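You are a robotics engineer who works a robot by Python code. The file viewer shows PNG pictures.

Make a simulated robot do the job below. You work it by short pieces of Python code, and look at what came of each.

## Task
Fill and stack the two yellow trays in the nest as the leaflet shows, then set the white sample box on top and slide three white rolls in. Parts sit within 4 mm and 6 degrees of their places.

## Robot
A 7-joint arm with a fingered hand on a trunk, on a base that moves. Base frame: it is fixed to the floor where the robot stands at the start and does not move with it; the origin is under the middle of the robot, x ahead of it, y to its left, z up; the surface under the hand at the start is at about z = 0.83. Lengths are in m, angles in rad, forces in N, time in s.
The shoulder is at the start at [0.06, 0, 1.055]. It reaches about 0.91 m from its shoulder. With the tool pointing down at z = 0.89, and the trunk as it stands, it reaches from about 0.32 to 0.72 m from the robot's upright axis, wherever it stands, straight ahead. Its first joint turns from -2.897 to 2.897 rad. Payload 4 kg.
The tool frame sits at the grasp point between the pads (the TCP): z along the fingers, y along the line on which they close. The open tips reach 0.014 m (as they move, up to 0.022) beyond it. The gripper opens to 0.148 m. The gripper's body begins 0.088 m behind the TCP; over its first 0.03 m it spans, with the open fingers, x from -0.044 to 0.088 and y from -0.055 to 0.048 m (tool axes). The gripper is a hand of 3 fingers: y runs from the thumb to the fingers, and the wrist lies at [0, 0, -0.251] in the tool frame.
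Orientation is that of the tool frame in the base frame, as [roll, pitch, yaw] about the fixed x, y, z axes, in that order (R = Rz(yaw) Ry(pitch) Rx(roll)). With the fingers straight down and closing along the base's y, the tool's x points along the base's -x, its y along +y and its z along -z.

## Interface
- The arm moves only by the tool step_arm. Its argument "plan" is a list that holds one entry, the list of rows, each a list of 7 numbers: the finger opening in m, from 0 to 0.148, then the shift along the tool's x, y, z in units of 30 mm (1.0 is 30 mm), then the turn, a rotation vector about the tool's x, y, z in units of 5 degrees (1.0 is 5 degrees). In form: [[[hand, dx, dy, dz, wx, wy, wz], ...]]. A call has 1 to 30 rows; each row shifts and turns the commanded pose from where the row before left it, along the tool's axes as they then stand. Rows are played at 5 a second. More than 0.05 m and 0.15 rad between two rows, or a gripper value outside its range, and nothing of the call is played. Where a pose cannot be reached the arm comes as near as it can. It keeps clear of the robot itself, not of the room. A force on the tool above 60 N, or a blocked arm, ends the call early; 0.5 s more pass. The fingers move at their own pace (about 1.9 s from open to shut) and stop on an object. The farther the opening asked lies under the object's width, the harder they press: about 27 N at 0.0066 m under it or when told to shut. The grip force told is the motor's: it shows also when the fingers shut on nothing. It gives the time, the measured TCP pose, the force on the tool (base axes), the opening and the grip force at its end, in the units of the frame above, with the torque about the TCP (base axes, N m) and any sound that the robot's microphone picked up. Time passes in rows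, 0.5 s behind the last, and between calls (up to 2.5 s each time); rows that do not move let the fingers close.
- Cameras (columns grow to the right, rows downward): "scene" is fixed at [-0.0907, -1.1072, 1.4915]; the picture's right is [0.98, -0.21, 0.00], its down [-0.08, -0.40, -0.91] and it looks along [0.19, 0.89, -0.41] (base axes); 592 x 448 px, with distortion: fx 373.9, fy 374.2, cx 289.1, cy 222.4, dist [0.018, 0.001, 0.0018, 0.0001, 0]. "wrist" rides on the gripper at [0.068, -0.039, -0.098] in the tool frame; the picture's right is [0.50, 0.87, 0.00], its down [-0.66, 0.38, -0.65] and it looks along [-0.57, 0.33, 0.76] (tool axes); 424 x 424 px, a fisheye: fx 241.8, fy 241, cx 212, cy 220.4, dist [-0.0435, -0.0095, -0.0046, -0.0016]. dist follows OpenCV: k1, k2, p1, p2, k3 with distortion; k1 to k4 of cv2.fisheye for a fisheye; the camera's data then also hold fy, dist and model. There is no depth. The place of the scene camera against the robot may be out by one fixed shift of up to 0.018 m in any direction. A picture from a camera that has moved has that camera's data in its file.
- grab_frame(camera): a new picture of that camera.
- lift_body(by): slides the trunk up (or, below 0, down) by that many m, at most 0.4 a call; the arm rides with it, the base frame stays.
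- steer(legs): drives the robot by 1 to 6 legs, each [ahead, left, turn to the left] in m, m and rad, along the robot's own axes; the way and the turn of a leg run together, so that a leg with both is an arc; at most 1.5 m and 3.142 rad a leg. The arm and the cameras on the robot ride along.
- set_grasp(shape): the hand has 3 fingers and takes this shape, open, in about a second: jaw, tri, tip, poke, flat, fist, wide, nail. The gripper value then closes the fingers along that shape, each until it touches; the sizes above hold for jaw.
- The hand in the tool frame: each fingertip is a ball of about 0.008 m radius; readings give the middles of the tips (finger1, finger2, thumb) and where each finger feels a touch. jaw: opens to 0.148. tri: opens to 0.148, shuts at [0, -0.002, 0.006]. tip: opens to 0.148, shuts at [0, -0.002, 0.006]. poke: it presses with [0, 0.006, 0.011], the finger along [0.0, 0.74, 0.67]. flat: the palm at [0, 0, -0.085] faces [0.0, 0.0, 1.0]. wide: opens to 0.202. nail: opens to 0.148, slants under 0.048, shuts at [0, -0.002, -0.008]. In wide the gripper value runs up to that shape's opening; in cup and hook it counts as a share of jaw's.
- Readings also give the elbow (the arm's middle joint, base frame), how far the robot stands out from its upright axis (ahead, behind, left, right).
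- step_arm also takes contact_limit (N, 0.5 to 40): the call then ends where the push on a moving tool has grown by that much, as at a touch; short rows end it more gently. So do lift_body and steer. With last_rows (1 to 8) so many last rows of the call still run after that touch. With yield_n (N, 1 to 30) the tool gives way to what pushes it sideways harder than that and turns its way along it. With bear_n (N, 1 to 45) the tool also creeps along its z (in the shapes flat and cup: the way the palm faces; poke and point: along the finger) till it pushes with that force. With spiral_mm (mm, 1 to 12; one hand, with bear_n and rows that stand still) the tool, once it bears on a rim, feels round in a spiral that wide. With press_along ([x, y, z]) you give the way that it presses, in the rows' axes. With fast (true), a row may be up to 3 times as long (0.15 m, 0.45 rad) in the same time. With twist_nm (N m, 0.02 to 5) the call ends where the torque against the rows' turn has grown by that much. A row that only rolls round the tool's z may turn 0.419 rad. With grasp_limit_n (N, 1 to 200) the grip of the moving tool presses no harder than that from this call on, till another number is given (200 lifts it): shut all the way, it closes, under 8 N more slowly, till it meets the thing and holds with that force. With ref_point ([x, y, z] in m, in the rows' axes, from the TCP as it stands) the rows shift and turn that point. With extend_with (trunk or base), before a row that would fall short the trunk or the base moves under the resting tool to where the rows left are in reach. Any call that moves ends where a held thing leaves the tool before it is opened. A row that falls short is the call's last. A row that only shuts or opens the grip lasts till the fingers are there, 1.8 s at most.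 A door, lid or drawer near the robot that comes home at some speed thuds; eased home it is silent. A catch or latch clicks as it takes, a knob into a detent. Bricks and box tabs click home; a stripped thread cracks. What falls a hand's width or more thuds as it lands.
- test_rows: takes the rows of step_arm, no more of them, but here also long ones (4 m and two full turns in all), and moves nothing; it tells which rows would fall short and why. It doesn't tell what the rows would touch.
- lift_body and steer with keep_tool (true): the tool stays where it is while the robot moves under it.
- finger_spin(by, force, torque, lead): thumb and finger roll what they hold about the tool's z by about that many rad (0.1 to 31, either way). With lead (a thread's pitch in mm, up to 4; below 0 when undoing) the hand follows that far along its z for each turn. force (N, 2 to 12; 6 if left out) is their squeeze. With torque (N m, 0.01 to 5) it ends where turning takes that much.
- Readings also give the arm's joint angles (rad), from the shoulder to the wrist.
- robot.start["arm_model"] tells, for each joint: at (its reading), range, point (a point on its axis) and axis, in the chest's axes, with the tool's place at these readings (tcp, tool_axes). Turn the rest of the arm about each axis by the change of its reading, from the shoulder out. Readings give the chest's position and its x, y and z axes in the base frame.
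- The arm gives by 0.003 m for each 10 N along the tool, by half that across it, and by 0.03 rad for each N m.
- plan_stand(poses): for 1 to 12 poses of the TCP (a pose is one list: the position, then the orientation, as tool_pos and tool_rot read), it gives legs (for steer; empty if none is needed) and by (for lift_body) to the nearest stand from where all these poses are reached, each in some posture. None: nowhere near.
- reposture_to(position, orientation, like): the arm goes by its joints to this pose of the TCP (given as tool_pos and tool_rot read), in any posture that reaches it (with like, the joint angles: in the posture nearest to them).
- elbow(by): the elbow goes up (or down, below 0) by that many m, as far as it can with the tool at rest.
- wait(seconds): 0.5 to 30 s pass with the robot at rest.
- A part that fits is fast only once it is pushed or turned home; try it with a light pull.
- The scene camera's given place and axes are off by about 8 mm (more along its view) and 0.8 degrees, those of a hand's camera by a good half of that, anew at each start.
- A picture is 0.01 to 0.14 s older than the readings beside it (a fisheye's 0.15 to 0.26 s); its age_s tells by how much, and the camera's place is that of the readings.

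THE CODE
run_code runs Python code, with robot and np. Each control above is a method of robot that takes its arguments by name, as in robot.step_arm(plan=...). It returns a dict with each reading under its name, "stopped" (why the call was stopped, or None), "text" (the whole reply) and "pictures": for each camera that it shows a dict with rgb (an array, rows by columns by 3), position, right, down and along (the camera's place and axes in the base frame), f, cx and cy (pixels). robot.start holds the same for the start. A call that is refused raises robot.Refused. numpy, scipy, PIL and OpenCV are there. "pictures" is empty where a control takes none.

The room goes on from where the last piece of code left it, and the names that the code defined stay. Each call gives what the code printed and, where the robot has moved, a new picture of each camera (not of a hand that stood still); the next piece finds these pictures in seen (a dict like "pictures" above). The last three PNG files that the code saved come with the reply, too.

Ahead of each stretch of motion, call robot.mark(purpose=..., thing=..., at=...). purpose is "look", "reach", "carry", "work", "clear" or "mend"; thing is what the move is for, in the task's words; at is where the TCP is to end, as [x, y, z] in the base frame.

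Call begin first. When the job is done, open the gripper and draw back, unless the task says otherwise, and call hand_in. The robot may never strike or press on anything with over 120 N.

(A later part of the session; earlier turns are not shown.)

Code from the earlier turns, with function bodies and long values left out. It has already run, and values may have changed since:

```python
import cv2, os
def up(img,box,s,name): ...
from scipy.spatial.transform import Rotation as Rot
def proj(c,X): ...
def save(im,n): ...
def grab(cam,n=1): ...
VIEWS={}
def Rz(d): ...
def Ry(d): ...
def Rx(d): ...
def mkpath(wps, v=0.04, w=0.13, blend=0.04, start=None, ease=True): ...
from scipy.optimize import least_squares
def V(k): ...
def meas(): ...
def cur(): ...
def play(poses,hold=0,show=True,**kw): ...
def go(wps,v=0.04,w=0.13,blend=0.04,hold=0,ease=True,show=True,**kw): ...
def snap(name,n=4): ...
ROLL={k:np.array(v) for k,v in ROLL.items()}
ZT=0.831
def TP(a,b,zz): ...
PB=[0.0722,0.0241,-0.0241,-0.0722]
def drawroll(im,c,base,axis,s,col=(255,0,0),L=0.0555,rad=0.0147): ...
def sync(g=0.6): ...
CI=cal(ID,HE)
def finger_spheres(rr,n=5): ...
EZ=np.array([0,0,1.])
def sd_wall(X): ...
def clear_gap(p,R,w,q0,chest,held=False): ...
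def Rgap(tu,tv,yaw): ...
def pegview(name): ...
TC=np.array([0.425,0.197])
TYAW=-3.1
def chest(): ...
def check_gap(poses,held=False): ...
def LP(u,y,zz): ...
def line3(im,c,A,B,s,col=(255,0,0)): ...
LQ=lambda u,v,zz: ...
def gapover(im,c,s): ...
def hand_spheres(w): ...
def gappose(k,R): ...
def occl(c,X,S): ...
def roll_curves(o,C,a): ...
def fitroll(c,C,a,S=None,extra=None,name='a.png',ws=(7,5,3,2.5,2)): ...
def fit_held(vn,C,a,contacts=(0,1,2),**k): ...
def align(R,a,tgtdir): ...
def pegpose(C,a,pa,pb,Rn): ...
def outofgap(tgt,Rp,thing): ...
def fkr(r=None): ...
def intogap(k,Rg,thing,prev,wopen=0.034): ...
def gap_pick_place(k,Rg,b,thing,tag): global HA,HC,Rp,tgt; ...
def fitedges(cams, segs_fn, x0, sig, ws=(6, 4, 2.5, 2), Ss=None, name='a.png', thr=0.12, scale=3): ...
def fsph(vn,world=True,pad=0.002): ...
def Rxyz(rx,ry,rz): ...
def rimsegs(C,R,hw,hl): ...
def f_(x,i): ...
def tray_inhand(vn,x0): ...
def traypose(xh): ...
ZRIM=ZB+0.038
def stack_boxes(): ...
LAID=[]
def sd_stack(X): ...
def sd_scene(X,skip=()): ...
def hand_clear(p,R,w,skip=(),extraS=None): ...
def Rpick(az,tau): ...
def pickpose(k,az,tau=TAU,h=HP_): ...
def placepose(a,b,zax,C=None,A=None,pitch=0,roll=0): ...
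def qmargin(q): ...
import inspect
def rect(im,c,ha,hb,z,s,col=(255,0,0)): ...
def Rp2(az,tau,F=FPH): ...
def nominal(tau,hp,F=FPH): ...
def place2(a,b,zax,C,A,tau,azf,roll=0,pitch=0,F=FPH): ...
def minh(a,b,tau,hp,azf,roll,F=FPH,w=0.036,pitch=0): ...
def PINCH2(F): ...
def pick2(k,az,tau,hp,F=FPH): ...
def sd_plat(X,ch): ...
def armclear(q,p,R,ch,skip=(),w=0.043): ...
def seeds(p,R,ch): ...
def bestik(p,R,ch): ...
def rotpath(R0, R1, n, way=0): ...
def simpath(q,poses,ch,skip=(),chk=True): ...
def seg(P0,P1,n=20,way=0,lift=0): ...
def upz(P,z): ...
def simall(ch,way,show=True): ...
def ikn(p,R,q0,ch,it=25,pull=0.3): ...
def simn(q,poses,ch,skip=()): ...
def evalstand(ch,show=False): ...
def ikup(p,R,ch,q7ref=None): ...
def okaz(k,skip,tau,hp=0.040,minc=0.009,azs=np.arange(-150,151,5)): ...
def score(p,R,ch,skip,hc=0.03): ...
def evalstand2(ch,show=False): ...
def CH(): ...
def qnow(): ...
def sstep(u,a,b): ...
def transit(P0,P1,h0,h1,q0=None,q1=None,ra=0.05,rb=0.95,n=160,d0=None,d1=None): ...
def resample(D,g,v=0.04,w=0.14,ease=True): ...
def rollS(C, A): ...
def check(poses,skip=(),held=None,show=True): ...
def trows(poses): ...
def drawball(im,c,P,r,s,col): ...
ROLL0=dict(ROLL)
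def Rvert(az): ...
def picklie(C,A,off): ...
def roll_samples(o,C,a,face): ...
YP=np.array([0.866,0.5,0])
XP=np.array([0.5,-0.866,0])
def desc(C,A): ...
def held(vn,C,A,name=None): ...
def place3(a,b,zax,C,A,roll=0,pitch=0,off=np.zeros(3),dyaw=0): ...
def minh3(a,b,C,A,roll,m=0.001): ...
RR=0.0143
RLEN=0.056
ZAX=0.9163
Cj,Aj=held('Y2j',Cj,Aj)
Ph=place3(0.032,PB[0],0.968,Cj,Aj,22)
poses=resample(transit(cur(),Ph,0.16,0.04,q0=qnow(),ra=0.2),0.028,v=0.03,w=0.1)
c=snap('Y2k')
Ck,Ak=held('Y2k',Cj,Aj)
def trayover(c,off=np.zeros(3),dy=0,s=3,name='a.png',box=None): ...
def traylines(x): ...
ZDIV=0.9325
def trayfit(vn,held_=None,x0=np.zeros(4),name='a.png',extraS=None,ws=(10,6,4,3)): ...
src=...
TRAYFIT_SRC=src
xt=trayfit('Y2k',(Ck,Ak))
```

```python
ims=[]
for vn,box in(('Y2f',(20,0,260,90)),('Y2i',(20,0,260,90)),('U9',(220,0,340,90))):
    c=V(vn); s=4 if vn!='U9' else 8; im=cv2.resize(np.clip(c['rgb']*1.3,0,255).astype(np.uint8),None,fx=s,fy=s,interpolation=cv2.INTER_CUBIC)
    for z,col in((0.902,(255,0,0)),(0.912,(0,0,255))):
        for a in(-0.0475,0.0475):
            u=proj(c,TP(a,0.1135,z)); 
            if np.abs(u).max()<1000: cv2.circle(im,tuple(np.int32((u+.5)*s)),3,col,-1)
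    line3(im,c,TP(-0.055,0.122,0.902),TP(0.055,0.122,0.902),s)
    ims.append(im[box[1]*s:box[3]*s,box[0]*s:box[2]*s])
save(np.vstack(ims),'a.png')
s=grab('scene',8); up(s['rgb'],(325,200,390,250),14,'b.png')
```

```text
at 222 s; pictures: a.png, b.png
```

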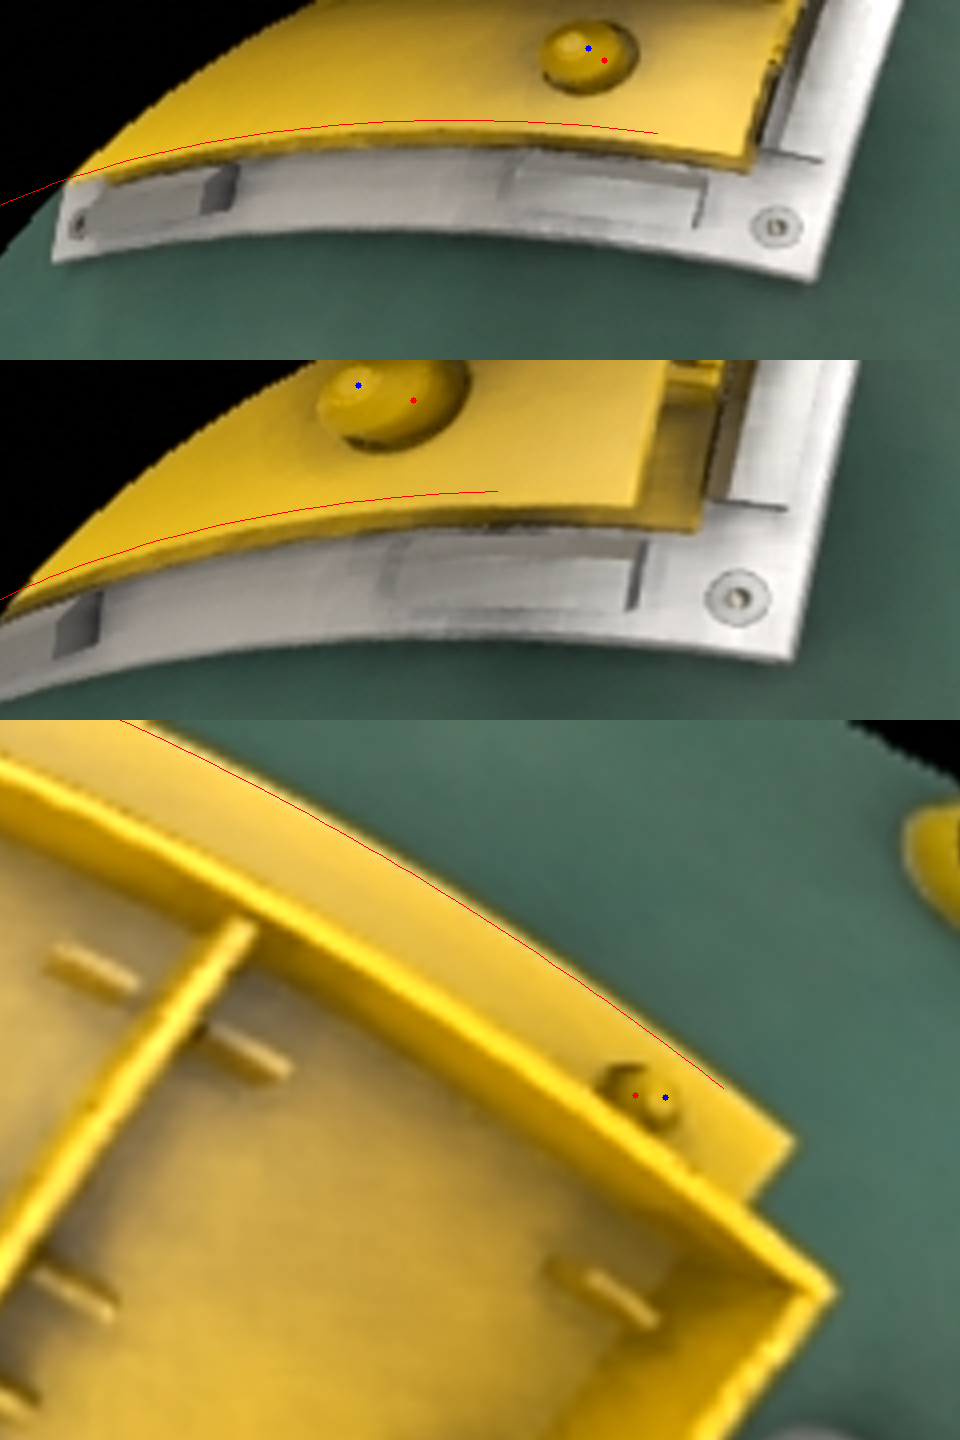

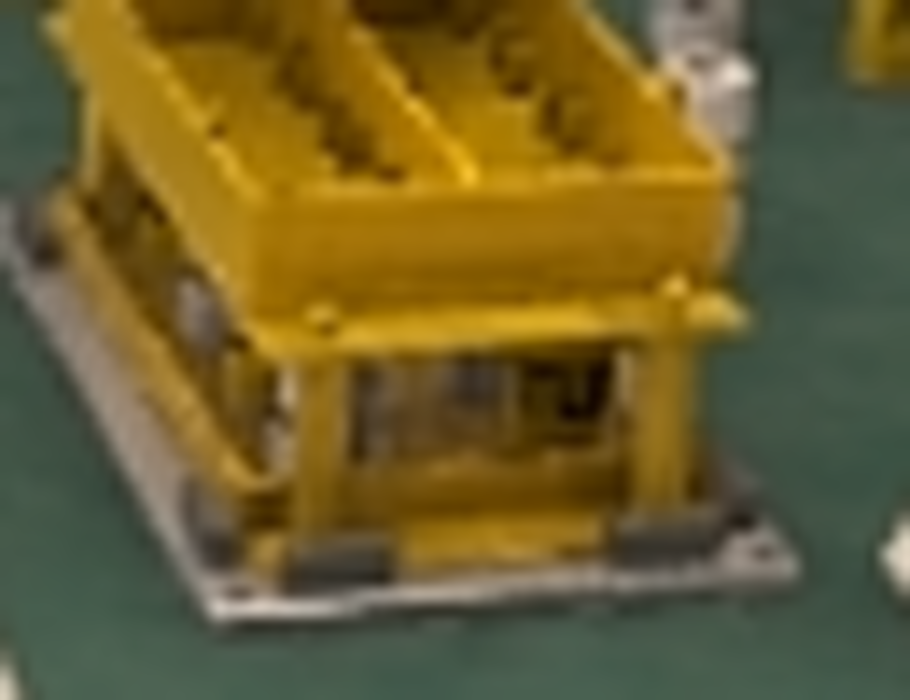

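```python
def traylines6(x):
    M=Rz(TYAW+x[3])@Rx(x[4])@Ry(x[5])
    T=lambda a,b,z:np.r_[TC,0.93]+x[:3]+M@[a,b,z-0.93]
    L=[]
    for s in(1,-1):
        for b0,b1 in((-0.097,-0.071),(-0.053,0.053),(0.071,0.097)): L.append((T(s*0.0639,b0,ZRIM),T(s*0.0639,b1,ZRIM)))
        L.append((T(-0.06,s*(0.1008+x[7]),ZRIM),T(0.06,s*(0.1008+x[7]),ZRIM)))
    L.append((T(0,-0.095,ZDIV+x[6]),T(0,0.095,ZDIV+x[6])))
    return L
s6=TRAYFIT_SRC.replace('def trayfit(','def trayfit6(').replace('traylines(x)','traylines6(x)').replace('np.zeros(4)','np.zeros(8)').replace('[0.005,0.005,0.003,0.6]','[0.005,0.005,0.005,0.6,3,3,0.003,0.002]').replace('[.001]*3+[.3]','[.001]*3+[.3]*3+[.001]*2').replace("np.exp(-0.5*(s/W/1.3)**2)","np.exp(-0.5*(s/W/3)**2)")
exec(s6)
for vn,h in(('U9',None),('Y2k',(Ck,Ak))):
    x=trayfit6(vn,h,name=None); print(vn,np.round(x[4:6],2),np.round(x[6:]*1000,1))
```

```text
tray [-1.5  0.4  3.8] -0.47 sd [0.1 0.3 0.2] n 170 inl 170 med 0.02
U9 [-0.24  0.22] [ 0.5 -0.5]
tray [ 0.1 -1.2  4.3] -0.33 sd [0.2 2.4 0.7] n 73 inl 72 med 0.03
Y2k [0.07 0.13] [ 0.8 -0.2]
at 222 s; pictures: none, as the robot has not moved
```

```python
def rollpose(vn,CA,x):
    v=VIEWS[vn]; Cw_=v['tp']+v['tR']@CA[0]; Aw_=v['tR']@CA[1]; M=Rz(TYAW+x[3])
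    q=M.T@(Cw_-np.r_[TC,0]-x[:3]); a=M.T@(-Aw_)
    print('roll in tray: a %.1f b %.1f above seat %.1f | yaw %.1f pitch %.1f'%(q[0]*1000,q[1]*1000,(q[2]-ZAX)*1000,np.degrees(np.arctan2(a[1],a[0])),np.degrees(np.arcsin(a[2])))); return q,a
def lower(a,b,CA,x,roll,h=None,v=0.008,sy=1.0,zmid=0.956):
    h=minh3(a,b,*CA,roll) if h is None else h; print('release height over seat',round((h-ZAX)*1000,1))
    sync(sy); P1=place3(a,b,max(h,zmid),*CA,roll,off=x[:3],dyaw=x[3]); P2=place3(a,b,h,*CA,roll,off=x[:3],dyaw=x[3])
    ps=mkpath([(P1[0],P1[1],None)],v=v,w=0.05,ease=False); ps+=[ps[-1]]
    ps+=mkpath([(P2[0],P2[1],None)],v=v*0.8,start=ps[-1])
    return play(ps,hold=2,contact_limit=3)
rollpose('Y2k',(Ck,Ak),xt)
r=lower(0.032,PB[0],(Ck,Ak),xt,22)
c=snap('Y2l'); CAl=held('Y2l',Ck,Ak,'b.png'); xl=trayfit('Y2l',CAl,xt); rollpose('Y2l',CAl,xl)
```

```text
roll in tray: a 30.4 b 74.1 above seat 46.3 | yaw 0.6 pitch -5.9
release height over seat 21.0
t 224.5 pos [0.4379, 0.2686, 0.9448] rot [2.902, 0.372, -2.77] F [-0.4, -0.3, -0.2] w 0.0308 gf 3.4 stop None
   | mean force: [0.38, 0.77, 0.31]
   | touch: [-, [-0.0166, 0.007, 0.0058], [-0.0033, -0.0178, 0.0057]]
   | joints allow a turn about the tool's z of: [5.76, -0.524]
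   err mm [-0.4 -0.2 -0.3] deg [-0.11  0.1   0.07]
fit n 104 inl 86 med 0.28
fit n 104 inl 85 med 0.27
Y2l C [-20.2 -10.6  11.9] tilt 14.8 yaw 1.7 | pinch at 10.1 from centre, x -0.6 z 9.4
tray [-0.5  0.1  3.1] -0.45 sd [0.1 0.7 0.1] n 52 inl 43 med 0.27
roll in tray: a 33.7 b 75.5 above seat 19.6 | yaw 2.2 pitch -1.3
at 225 s; pictures: scene, wrist, b.png, a.png
```

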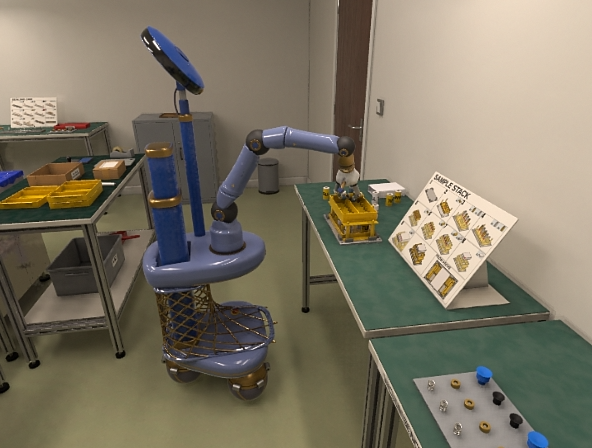

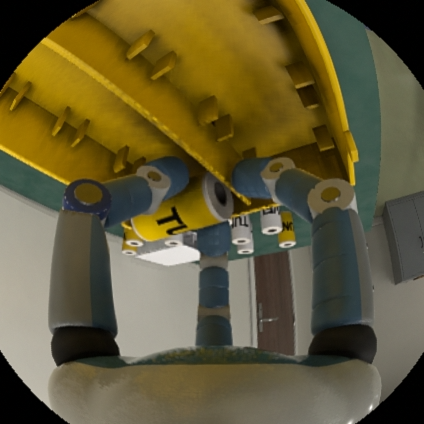

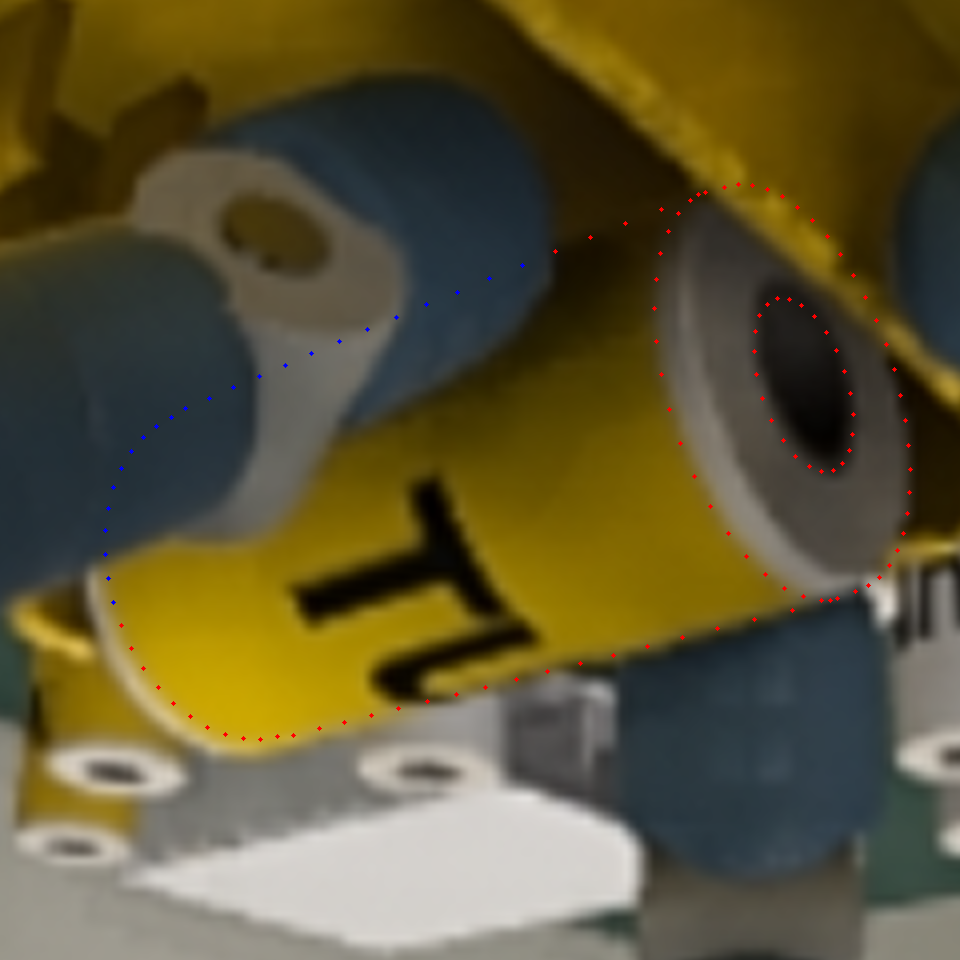

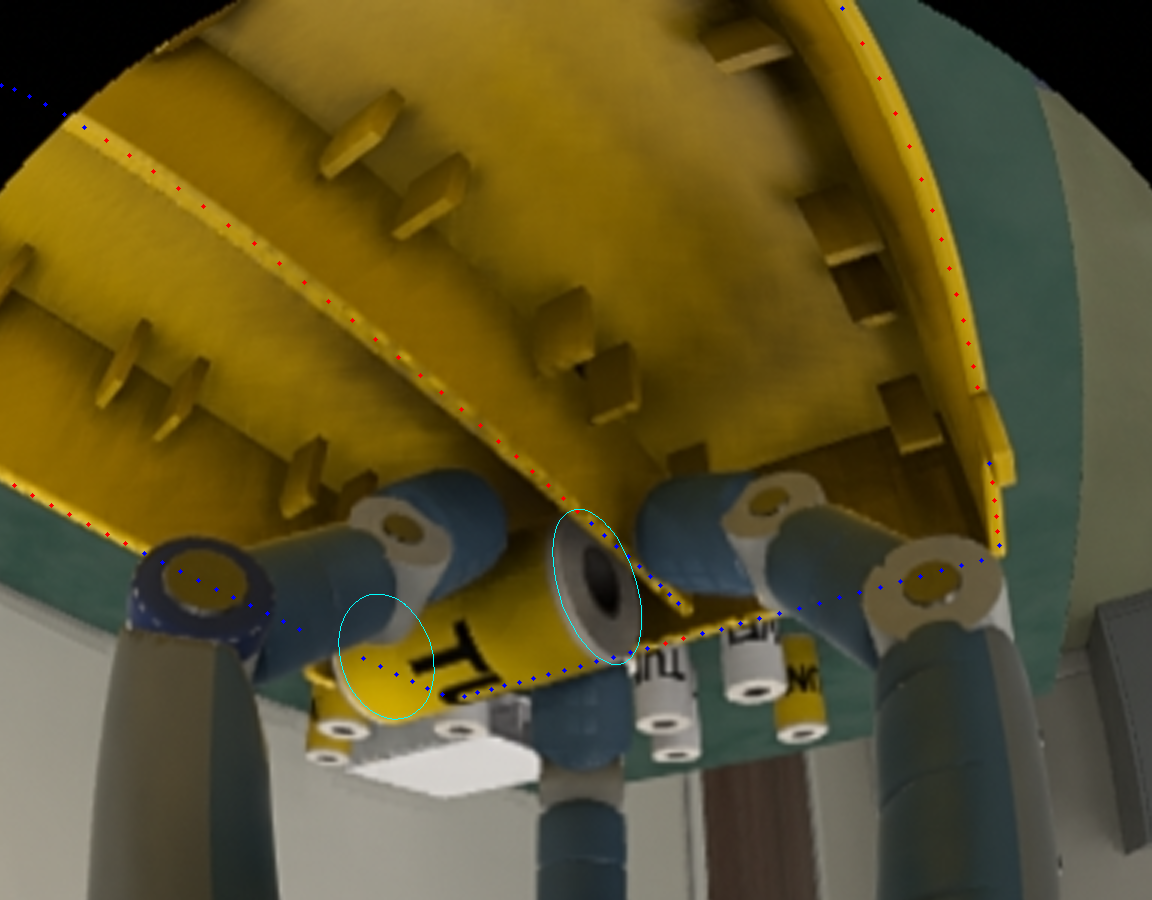

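```python
p,R=cur()
robot.mark(purpose='clear',thing='yellow roll',at=[float(p[0]),float(p[1]),float(p[2]+0.045)])
r=play([(p,R,0.040)],hold=0)
r=go([(p+[0,-0.008,0.045],R,0.044)],v=0.015,hold=2)
LAID.append((0.032,PB[0]))
c=snap('Y2m'); xm=trayfit('Y2m',None,xl,name='a.png')
```

```text
t 225.7 pos [0.4379, 0.2685, 0.945] rot [2.904, 0.375, -2.771] F [-1.0, -0.1, -0.5] w 0.0388 gf 0.1 stop None
   | mean force: [0.06, -0.04, -0.19]
   | joints allow a turn about the tool's z of: [5.76, -0.524]
   err mm [-0.4 -0.3 -0.1] deg [-0.15 -0.1  -0.03]
t 227.2 pos [0.437, 0.2584, 0.9894] rot [2.904, 0.375, -2.771] F [0.3, 0.5, -0.3] w 0.0428 gf 0.0 stop None
   | mean force: [0.01, 0.47, 0.03]
   | joints allow a turn about the tool's z of: [5.585, -0.698]
   err mm [-1.3 -2.4 -0.7] deg [-0.15 -0.1  -0.03]
tray [-0.1 -1.9  2.5] -0.52 sd [0.1 0.3 0.2] n 100 inl 97 med 0.26
at 227 s; pictures: scene, wrist, a.png
```

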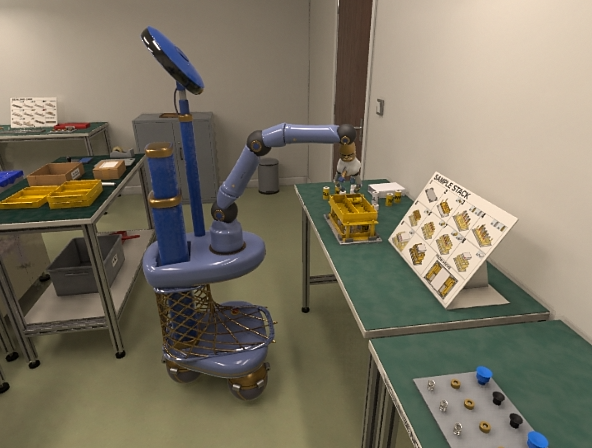

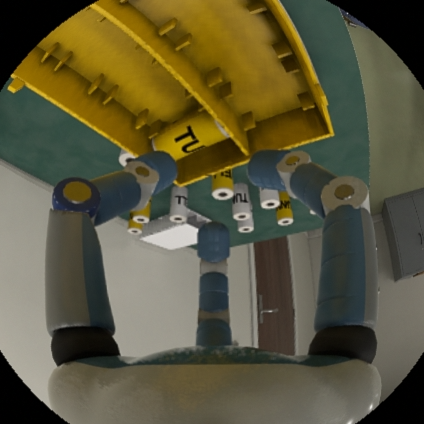

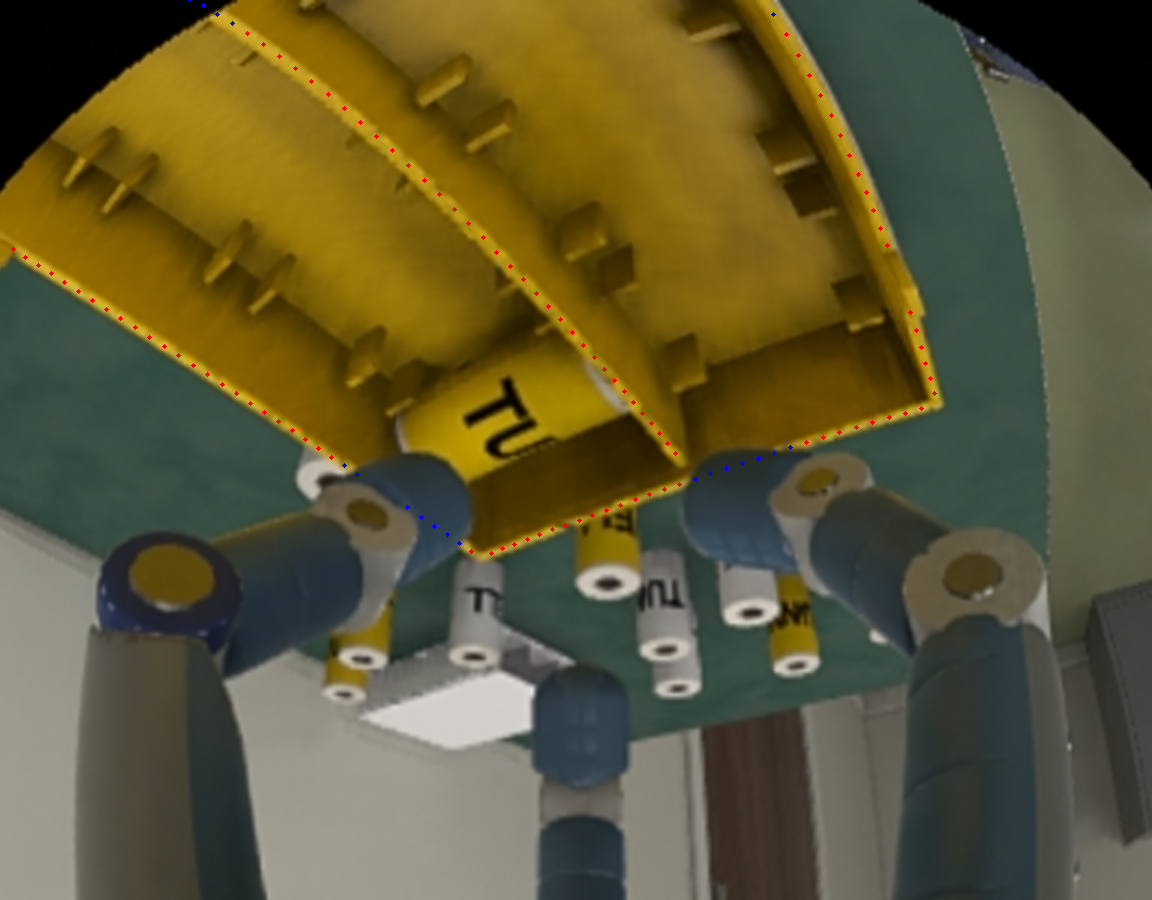

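```python
PIN2=-0.013*YP+0.0013*XP+np.array([0,0,0.0076])
def standfit(vn,xy,name='a.png',ws=(7,5,3,2.5,2),zc=ZT+0.0268,sz=0.002):
    C,a=fitroll(V(vn),np.r_[xy,zc],EZ,fsph(vn),lambda C,a:np.array([(C[2]-zc)/sz,a[0]/0.006,a[1]/0.006]),name=name,ws=ws)
    print(vn,'roll at',np.round(C,4),'shift',np.round((C[:2]-xy)*1000,1)); return C
standfit('Y2a',ROLL0['Y2']); standfit('Y2b',ROLL0['Y2'],'b.png')
for k in('Y3','Y6'): standfit('Y2a',ROLL0[k],None); standfit('Y2b',ROLL0[k],None)
def pick3(xy,az,tau,hp,zc=ZT+0.0275):
    R=Rp2(az,tau); return np.r_[xy,zc-0.0275+hp]-R@PIN2,R
for tau in(70,74,78):
    for az in(35,45,50):
        p,R=pick3(ROLL['Y3'],az,tau,0.038); D=hand_clear(p,R,0.046,skip=['Y3']); sc,q,d=score(p,R,CH(),['Y3'])
        print(tau,az,{k:int(v*1000) for k,v in D.items() if v<0.03},q.round(2),np.round(d,3))
```

```text
fit n 71 inl 69 med 0.25
Y2a roll at [0.4023 0.4908 0.8602] shift [1.1 1.5]
fit n 107 inl 95 med 0.27
Y2b roll at [0.4046 0.4898 0.8566] shift [3.4 0.5]
fit n 95 inl 86 med 0.25
Y2a roll at [0.4253 0.5464 0.859 ] shift [2.7 1.5]
fit n 109 inl 90 med 0.28
Y2b roll at [0.4259 0.5458 0.8567] shift [3.3 0.9]
fit n 110 inl 100 med 0.27
Y2a roll at [0.4914 0.5582 0.8573] shift [4.9 2.7]
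fit n 99 inl 90 med 0.25
Y2b roll at [0.4945 0.5582 0.8549] shift [8.  2.7]
70 35 {'table': 25} [-0.1   0.13  0.    2.38  2.36  0.71 -1.64] [0.166 0.137 0.184]
70 45 {'table': 25} [ 0.01  0.19  0.    2.3   2.01  0.83 -1.47] [0.184 0.099 0.269]
70 50 {'table': 25, 'W5': 26, 'Y6': 29} [ 0.05  0.23  0.    2.24  1.87  0.9  -1.41] [0.195 0.08  0.323]
74 35 {'table': 25} [-0.09  0.17  0.    2.41  2.43  0.83 -1.73] [0.157 0.134 0.151]
74 45 {'table': 25} [ 0.02  0.22  0.    2.33  2.09  0.93 -1.57] [0.177 0.097 0.24 ]
74 50 {'table': 25, 'W5': 26, 'Y6': 29} [ 0.06  0.26  0.    2.27  1.95  0.98 -1.51] [0.188 0.077 0.296]
78 35 {'table': 22} [-0.08  0.21  0.    2.44  2.49  0.95 -1.79] [0.149 0.132 0.124]
78 45 {'table': 22} [ 0.03  0.26  0.    2.35  2.16  1.03 -1.65] [0.17  0.094 0.216]
78 50 {'table': 22, 'W5': 26, 'Y6': 29} [ 0.07  0.3   0.    2.29  2.02  1.07 -1.59] [0.182 0.075 0.274]
at 227 s; pictures: a.png, b.png
```

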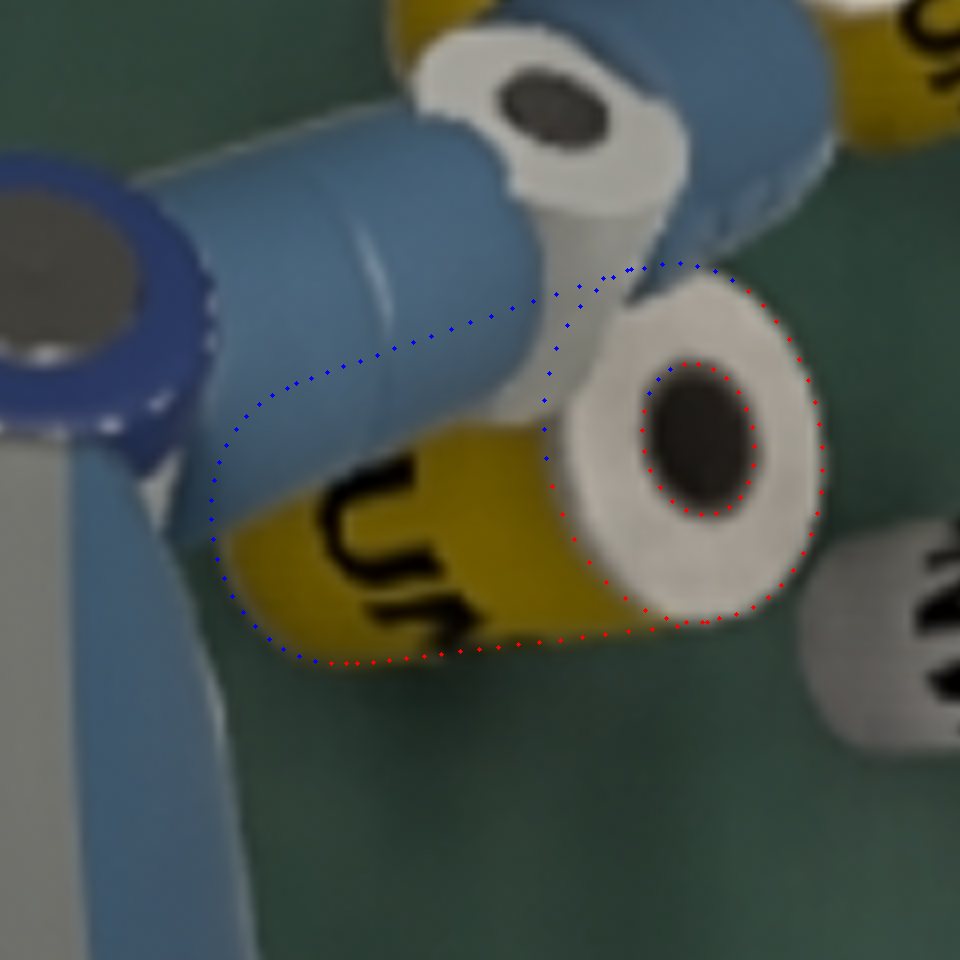

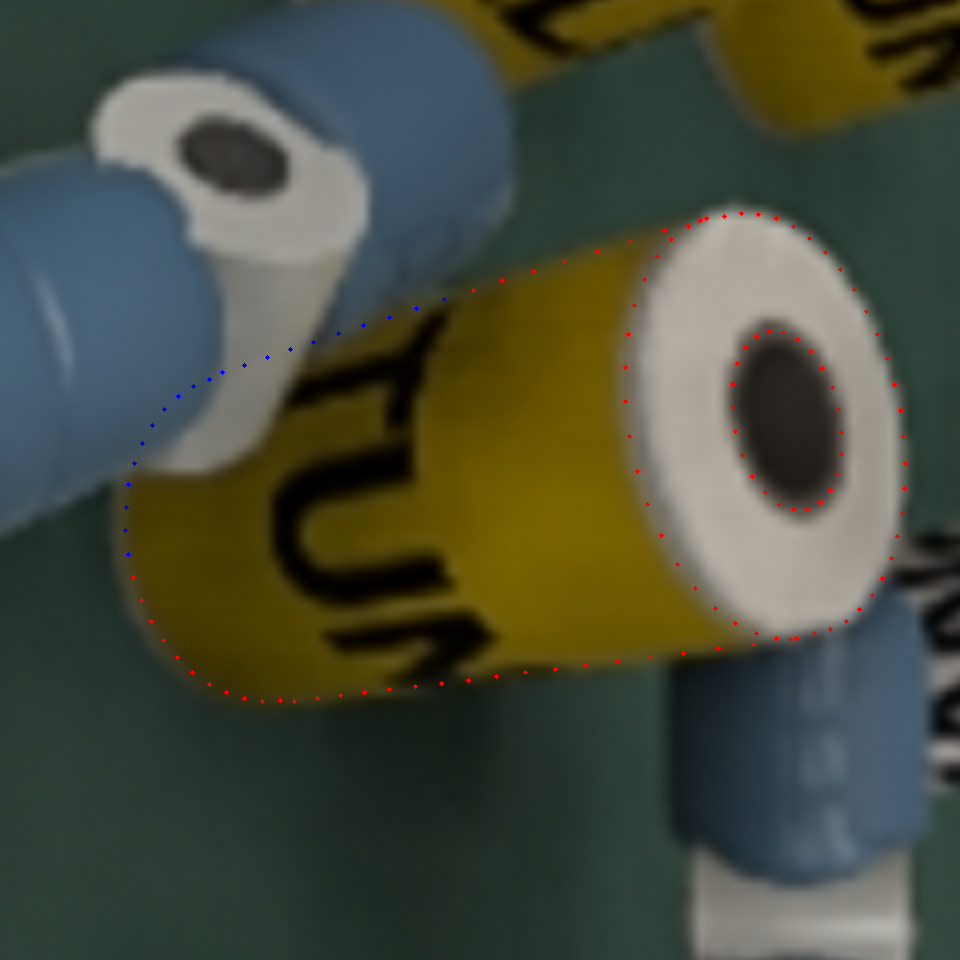

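```python
ROLL['Y3']=np.array([0.4245,0.5455]); ROLL['Y6']=np.array([0.4885,0.556])
GA=0.046
def approach(k,az,tau,hp=0.038,h0=0.04,h1=0.08,w=0.14,dry=False,what='yellow roll',back=0.010,upo=0.028,q1=None,ra=0.05,rb=0.92):
    Pk=pick3(ROLL[k],az,tau,hp); Ph=(Pk[0]+[0,0,upo]-Rz(az)[:,0]*back,Pk[1])
    D=transit(cur(),Ph,h0,h1,q0=qnow(),ra=ra,rb=rb,q1=q1); poses=resample(D,GA,w=w); kw={}
    if len(poses)>28:
        for w_ in(0.148,0.16,0.175,0.19,0.21):
            poses=resample(D,GA,w=w_)
            if len(poses)<=28: break
        if w_>0.149: kw={'fast':True}
    rows=check(poses); 
    if dry: trows(poses); return
    assert min(r_[1] for r_ in rows)>0.004
    robot.mark(purpose='reach',thing=what,at=[float(x) for x in Pk[0]])
    r=play(poses,hold=2,**kw); print('q',qnow(),ikup(*meas(),CH()).round(2))
    snap(k+'a'); CUR.update(k=k,az=az,tau=tau,hp=hp,what=what); CUR['C']=standfit(k+'a',ROLL[k])
CUR={}
approach('Y3',50,76,dry=True)
approach('Y3',50,76)
```

```text
rows 19
 hand sta:45 sta:46 sta:42 sta:34 sta:33 sta:35 sta:29 sta:28 sta:38 sta:49 sta:47 sta:45 sta:47 sta:54 Y3:48 Y3:37 Y3:26 Y3:15 Y3:9
 arm 0.179 0.075 qmin [ 0.09  0.16  0.    1.11  0.48  1.   -2.39] qmax [ 0.47  0.42  0.    2.27  1.91  1.57 -1.39] none 0
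test: every row is in reach
fingertips at the last pose, as now bent (base frame): [[0.424, 0.543, 0.939], [0.437, 0.518, 0.895], [0.397, 0.551, 0.896]]
rows 19
 hand sta:45 sta:46 sta:42 sta:34 sta:33 sta:35 sta:29 sta:28 sta:38 sta:49 sta:47 sta:45 sta:47 sta:54 Y3:48 Y3:37 Y3:26 Y3:15 Y3:9
 arm 0.179 0.075 qmin [ 0.09  0.16  0.    1.11  0.48  1.   -2.39] qmax [ 0.47  0.42  0.    2.27  1.91  1.57 -1.39] none 0
t 231.6 pos [0.4158, 0.5333, 0.911] rot [2.022, -1.0, 2.059] F [-0.2, 0.8, 0.8] w 0.0446 gf 0.0 stop None
   | mean force: [0.02, 0.43, -0.04]
   | joints allow a turn about the tool's z of: [4.538, -1.571]
   err mm [-0.5 -0.5 -0.5] deg [ 0.27 -0.25  0.16]
q [ 0.38   0.215  0.304  2.274  1.906  0.963 -1.484] [ 0.09  0.21  0.    2.27  1.92  1.02 -1.46]
fit n 87 inl 79 med 0.3
Y3a roll at [0.4262 0.5472 0.8585] shift [1.7 1.7]
at 232 s; pictures: scene, wrist, a.png
```

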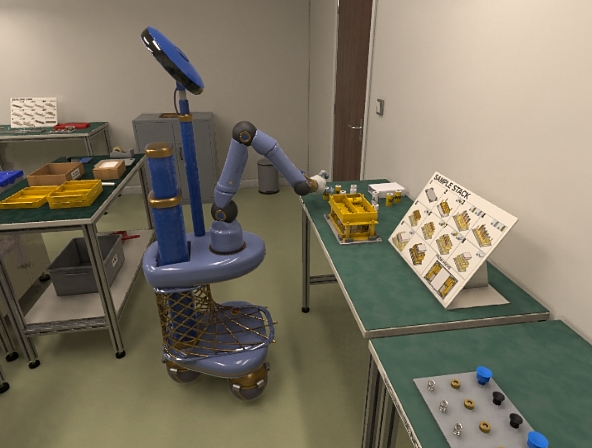

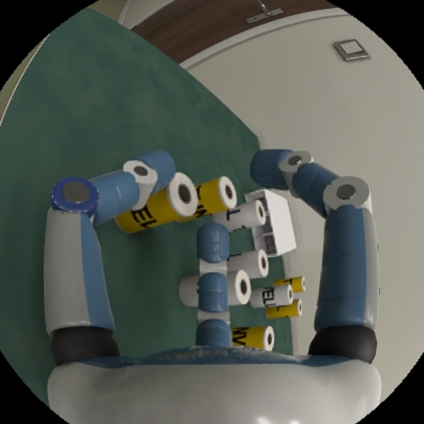

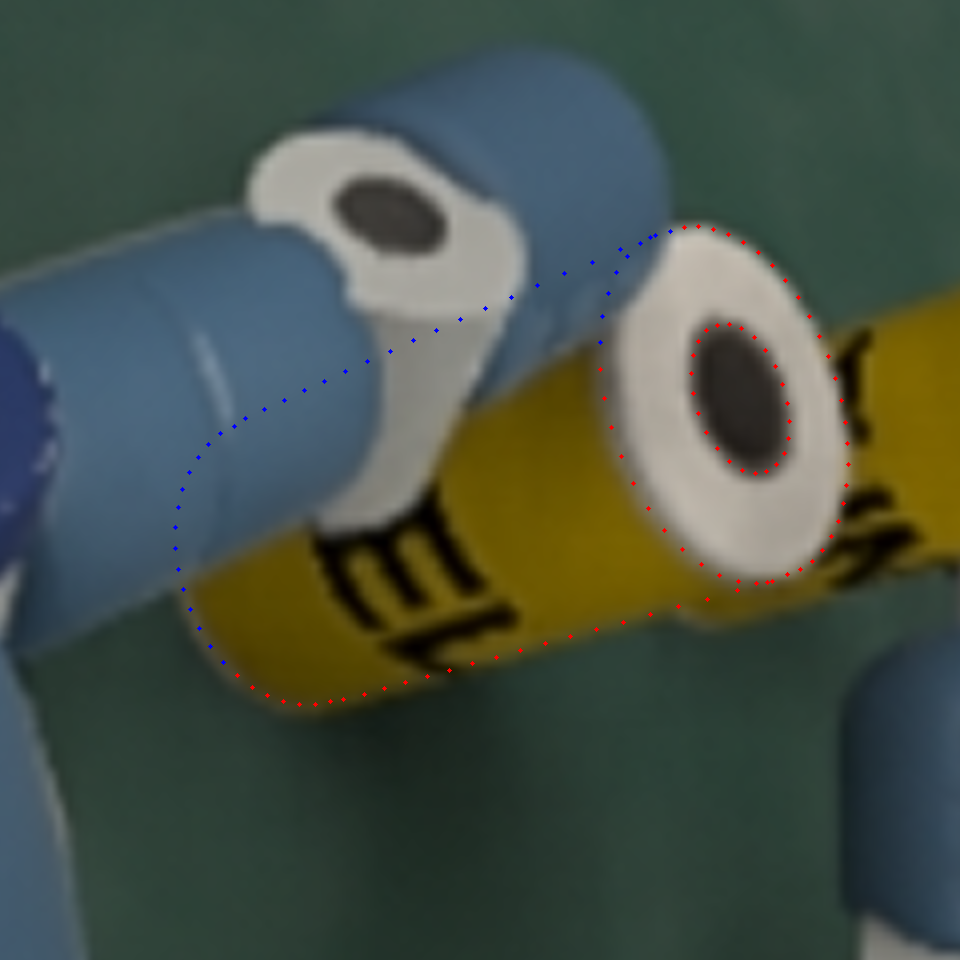

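```python
def descend():
    k=CUR['k']; C=CUR['C']; sync(0.9)
    Pk=pick3(C[:2],CUR['az'],CUR['tau'],CUR['hp'],zc=C[2]); p,R=cur()
    mid=np.r_[Pk[0][:2]-0.003*Rz(CUR['az'])[:2,0],Pk[0][2]+0.018]
    r=play(mkpath([(mid,Pk[1],None),(Pk[0],Pk[1],None)],v=0.012,blend=0.008),hold=2)
    snap(k+'b'); Cw_=standfit(k+'b',C[:2],zc=C[2],sz=0.003); v=VIEWS[k+'b']
    CUR['CA']=(v['tR'].T@(Cw_-v['tp']),v['tR'].T@EZ); print(desc(*CUR['CA']))
descend()
```

```text
t 233.1 pos [0.4235, 0.5417, 0.8852] rot [2.047, -0.998, 2.04] F [-0.8, -0.6, 0.5] w 0.0446 gf 0.0 stop None
   | mean force: [0.01, -0.37, -0.15]
   | joints allow a turn about the tool's z of: [5.934, -1.396]
   err mm [-1.  -1.4  1.7] deg [-0.18  0.38  0.27]
fit n 107 inl 96 med 0.24
Y3b roll at [0.4258 0.5465 0.8594] shift [-0.4 -0.7]
C [-19.9 -12.9  11.4] tilt 14.4 yaw 0.2 | pinch at 11.1 from centre, x 1.2 z 8.7
at 233 s; pictures: scene, wrist, a.png
```

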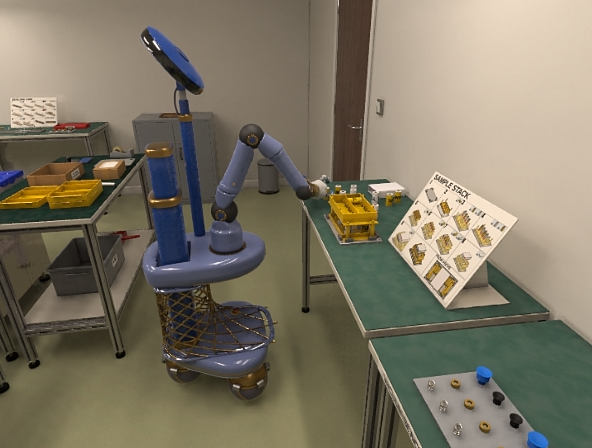

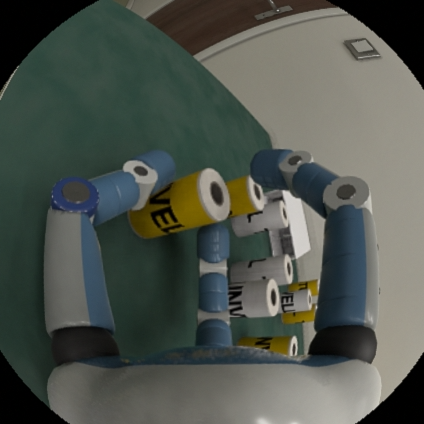

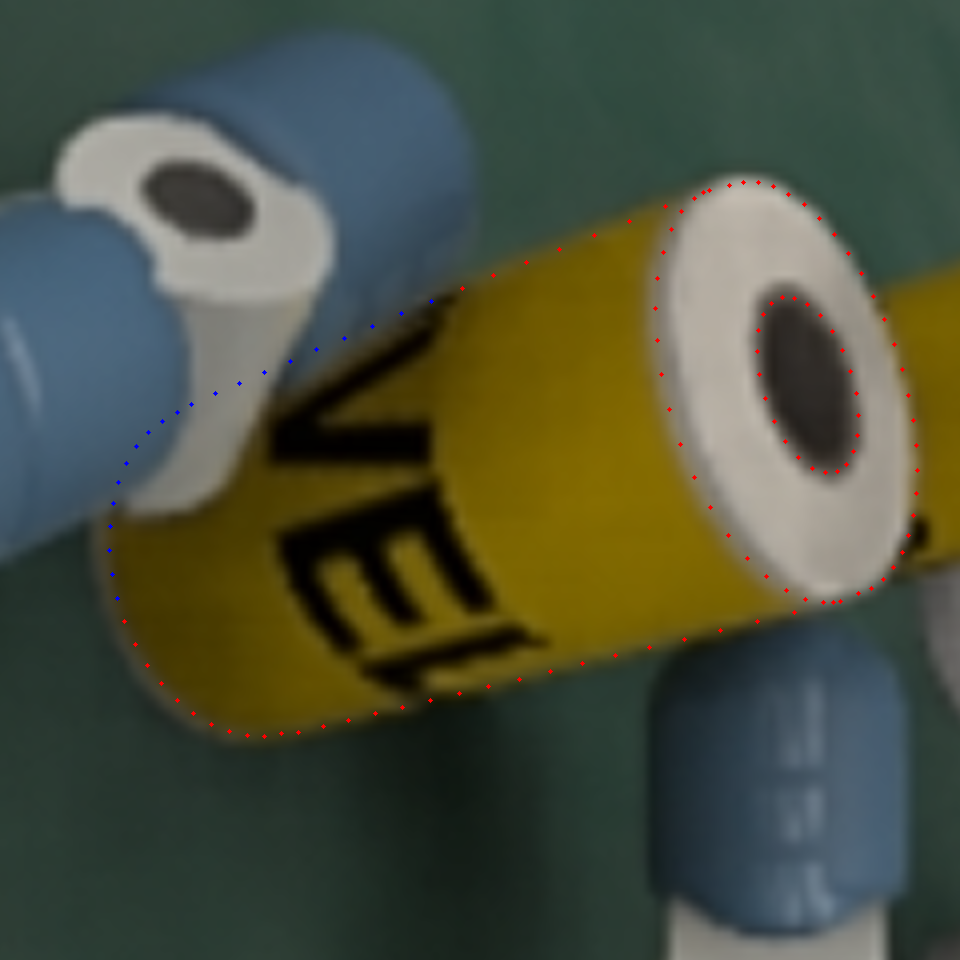

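```python
GC=0.029
def held(vn,C,A,name=None,pin=True):
    v=VIEWS[vn]; c=dict(CI); c['rgb']=v['rgb']; S=finger_spheres(np.hypot(*v['tips'][:,:2].T),10)
    def ex_(Cn,an):
        t=(-0.013-Cn@YP)/(an@YP); Q=Cn+an*t; return np.array([(Q@XP-0.0013)/0.0005,(Q[2]-0.0065)/0.001])
    for i in range(2): C,A=fitroll(c,C,A,S,ex_ if pin else None,name=name,ws=(5,3,2.5,2) if i==0 else (2.5,2))
    print(vn,desc(C,A)); return C,A
def pinch(F=4.5,dp=np.zeros(3)):
    p,R=cur(); k=CUR['k']
    r=play(([(p+dp,R,GA)] if np.any(dp) else [])+[(p+dp,R,GC)],hold=3,grasp_limit_n=F); print(r['fingertips'])
    snap(k+'c'); CUR['CA']=held(k+'c',*CUR['CA'],name='a.png',pin=False)
    return r
r=pinch()
```

```text
t 234.5 pos [0.4235, 0.5417, 0.8851] rot [2.047, -0.998, 2.04] F [-0.1, -0.6, -0.4] w 0.03 gf 4.4 stop None
   | mean force: [0.1, 0.07, -0.28]
   | touch: [-, [-0.0158, 0.008, 0.0065], [-0.0017, -0.018, 0.0073]]
   | joints allow a turn about the tool's z of: [5.934, -1.396]
   err mm [-1.  -1.4  1.6] deg [-0.18  0.38  0.27]
[[0.0149, 0.0094, 0.0032], [-0.018, 0.0133, 0.0057], [-0.0002, -0.0231, 0.0061]]
fit n 103 inl 95 med 0.24
fit n 103 inl 95 med 0.25
Y3c C [-18.7  -9.9  11.3] tilt 16.8 yaw 7.3 | pinch at 8.6 from centre, x 0.2 z 8.8
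at 235 s; pictures: scene, wrist, a.png
```

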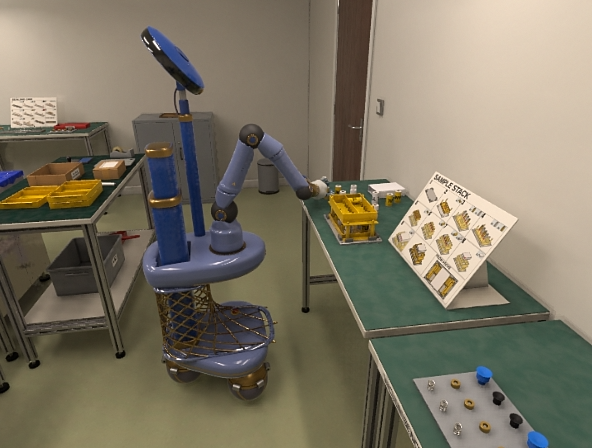

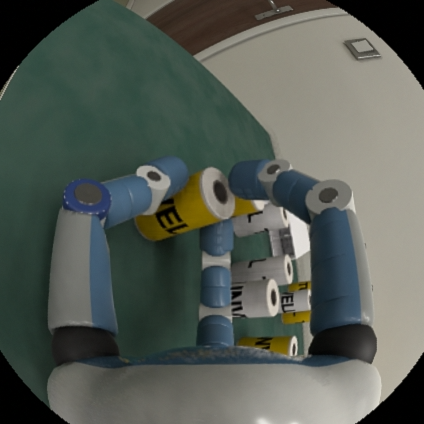

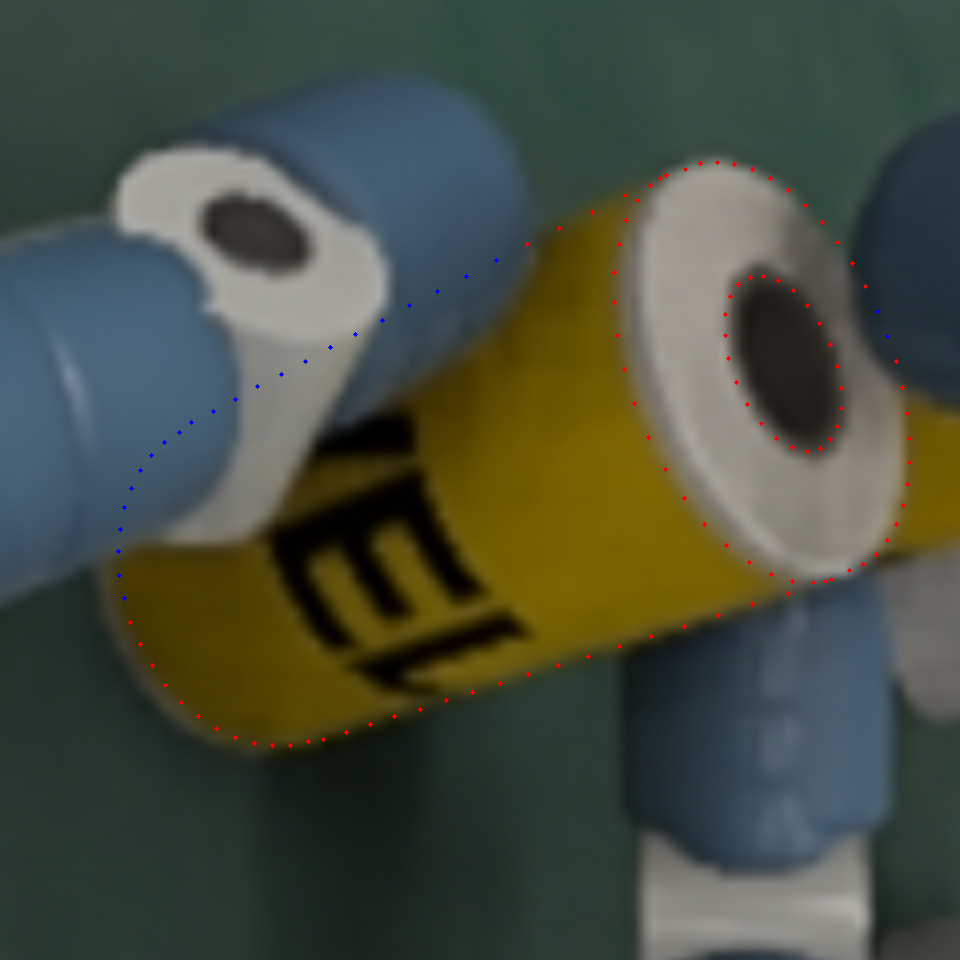

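```python
def carry(a,j,roll,h0=0.17,h1=0.05,w=0.12,dry=False,ra=0.15,rb=0.95,dt=3,q1=None):
    k=CUR['k']; C,A=CUR['CA']; CUR.update(a=a,j=j,roll=roll)
    A2_=Rot.from_rotvec(np.cross(YP,[0,0,-1])*np.radians(dt)).as_matrix()@A
    Ph=place3(a,PB[j],0.972,C,A2_,roll,off=XT[:3]*[1,1,0],dyaw=XT[3])
    D=transit(cur(),Ph,h0,h1,q0=qnow(),ra=ra,rb=rb,q1=q1); poses=resample(D,GC,v=0.032,w=w)
    if len(poses)>28: poses=resample(D,GC,v=0.036,w=0.147)
    rows=check(poses,skip=[k],held=(C,A))
    if dry: trows(poses); return
    assert min(r_[1] for r_ in rows)>0.004 and min(r_[3] for r_ in rows[1:])>0.004
    robot.mark(purpose='carry',thing=CUR['what'],at=[float(x) for x in place3(a,PB[j],0.935,C,A,roll)[0]])
    r=play(poses,hold=2); ROLL.pop(k); print(r['fingertips'],qnow())
    hoverlook('d')
def hoverlook(s):
    k=CUR['k']; snap(k+s); CUR['CA']=held(k+s,*CUR['CA'],name='b.png'); CUR['x']=trayfit(k+s,CUR['CA'],XT); rollpose(k+s,CUR['CA'],CUR['x']); CUR['tips']=VIEWS[k+s]['tips']
XT=np.array([-0.0002,-0.001,0.0033,-0.42])
carry(0.032,1,0,dry=True); carry(0.032,1,0)
```

```text
rows 25
 hand W5:25 W5:34 W5:54 W5:67 sta:69 sta:64 sta:63 sta:65 sta:67 sta:64 sta:53 sta:46 sta:46 sta:49 sta:48 sta:45 sta:46 sta:50 sta:51 sta:50 sta:50 sta:44 sta:36 sta:29 sta:22
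 roll tab:17 Y6:30 W5:41 W5:44 W5:52 W5:57 W5:64 W5:73 W5:84 Y7:92 sta:80 sta:69 sta:61 sta:53 sta:48 sta:46 sta:45 sta:46 sta:41 sta:39 sta:37 sta:36 sta:34 sta:29 sta:21
 arm 0.172 0.077 qmin [ 0.06  0.14  0.    1.24  0.08  0.99 -2.26] qmax [ 0.45  0.33  0.    2.26  1.95  1.48 -1.29] none 0
test: every row is in reach
fingertips at the last pose, as now bent (base frame): [[0.419, 0.224, 0.967], [0.448, 0.239, 0.974], [0.443, 0.199, 0.974]]
rows 25
 hand W5:25 W5:34 W5:54 W5:67 sta:69 sta:64 sta:63 sta:65 sta:67 sta:64 sta:53 sta:46 sta:46 sta:49 sta:48 sta:45 sta:46 sta:50 sta:51 sta:50 sta:50 sta:44 sta:36 sta:29 sta:22
 roll tab:17 Y6:30 W5:41 W5:44 W5:52 W5:57 W5:64 W5:73 W5:84 Y7:92 sta:80 sta:69 sta:61 sta:53 sta:48 sta:46 sta:45 sta:46 sta:41 sta:39 sta:37 sta:36 sta:34 sta:29 sta:21
 arm 0.172 0.077 qmin [ 0.06  0.14  0.    1.24  0.08  0.99 -2.26] qmax [ 0.45  0.33  0.    2.26  1.95  1.48 -1.29] none 0
t 240.0 pos [0.4315, 0.2251, 0.9853] rot [-3.01, 0.315, -2.789] F [0.7, -0.3, 1.4] w 0.0279 gf 4.1 stop stopped in row 26: the held thing left the tool; the commanded pose is now the measured one
   | joints allow a turn about the tool's z of: [5.411, -0.873]
   | heard: thud
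   | stopped in row 26: the held thing left the tool; the commanded pose is now the measured one
   err mm [-3.1  3.3  9.9] deg [ 1.53  0.19 -0.06]
[[0.0146, 0.0073, 0.0044], [-0.0141, 0.0087, 0.0047], [0.0005, -0.0189, 0.0045]] [ 0.393  0.26   0.061  1.346  0.084  1.208 -2.25 ]
fit n 53 inl 38 med 0.54
fit n 55 inl 39 med 0.53
Y3d C [-18.1  -9.4   8. ] tilt 18.4 yaw 13.1 | pinch at 8.0 from centre, x 0.8 z 5.5
tray [-1.7 -0.5  1.9] -0.04 sd [0.1 0.2 0.2] n 103 inl 100 med 0.26
roll in tray: a 28.5 b 27.1 above seat 66.3 | yaw 5.0 pitch 1.0
at 240 s; pictures: scene, wrist, b.png, a.png
```

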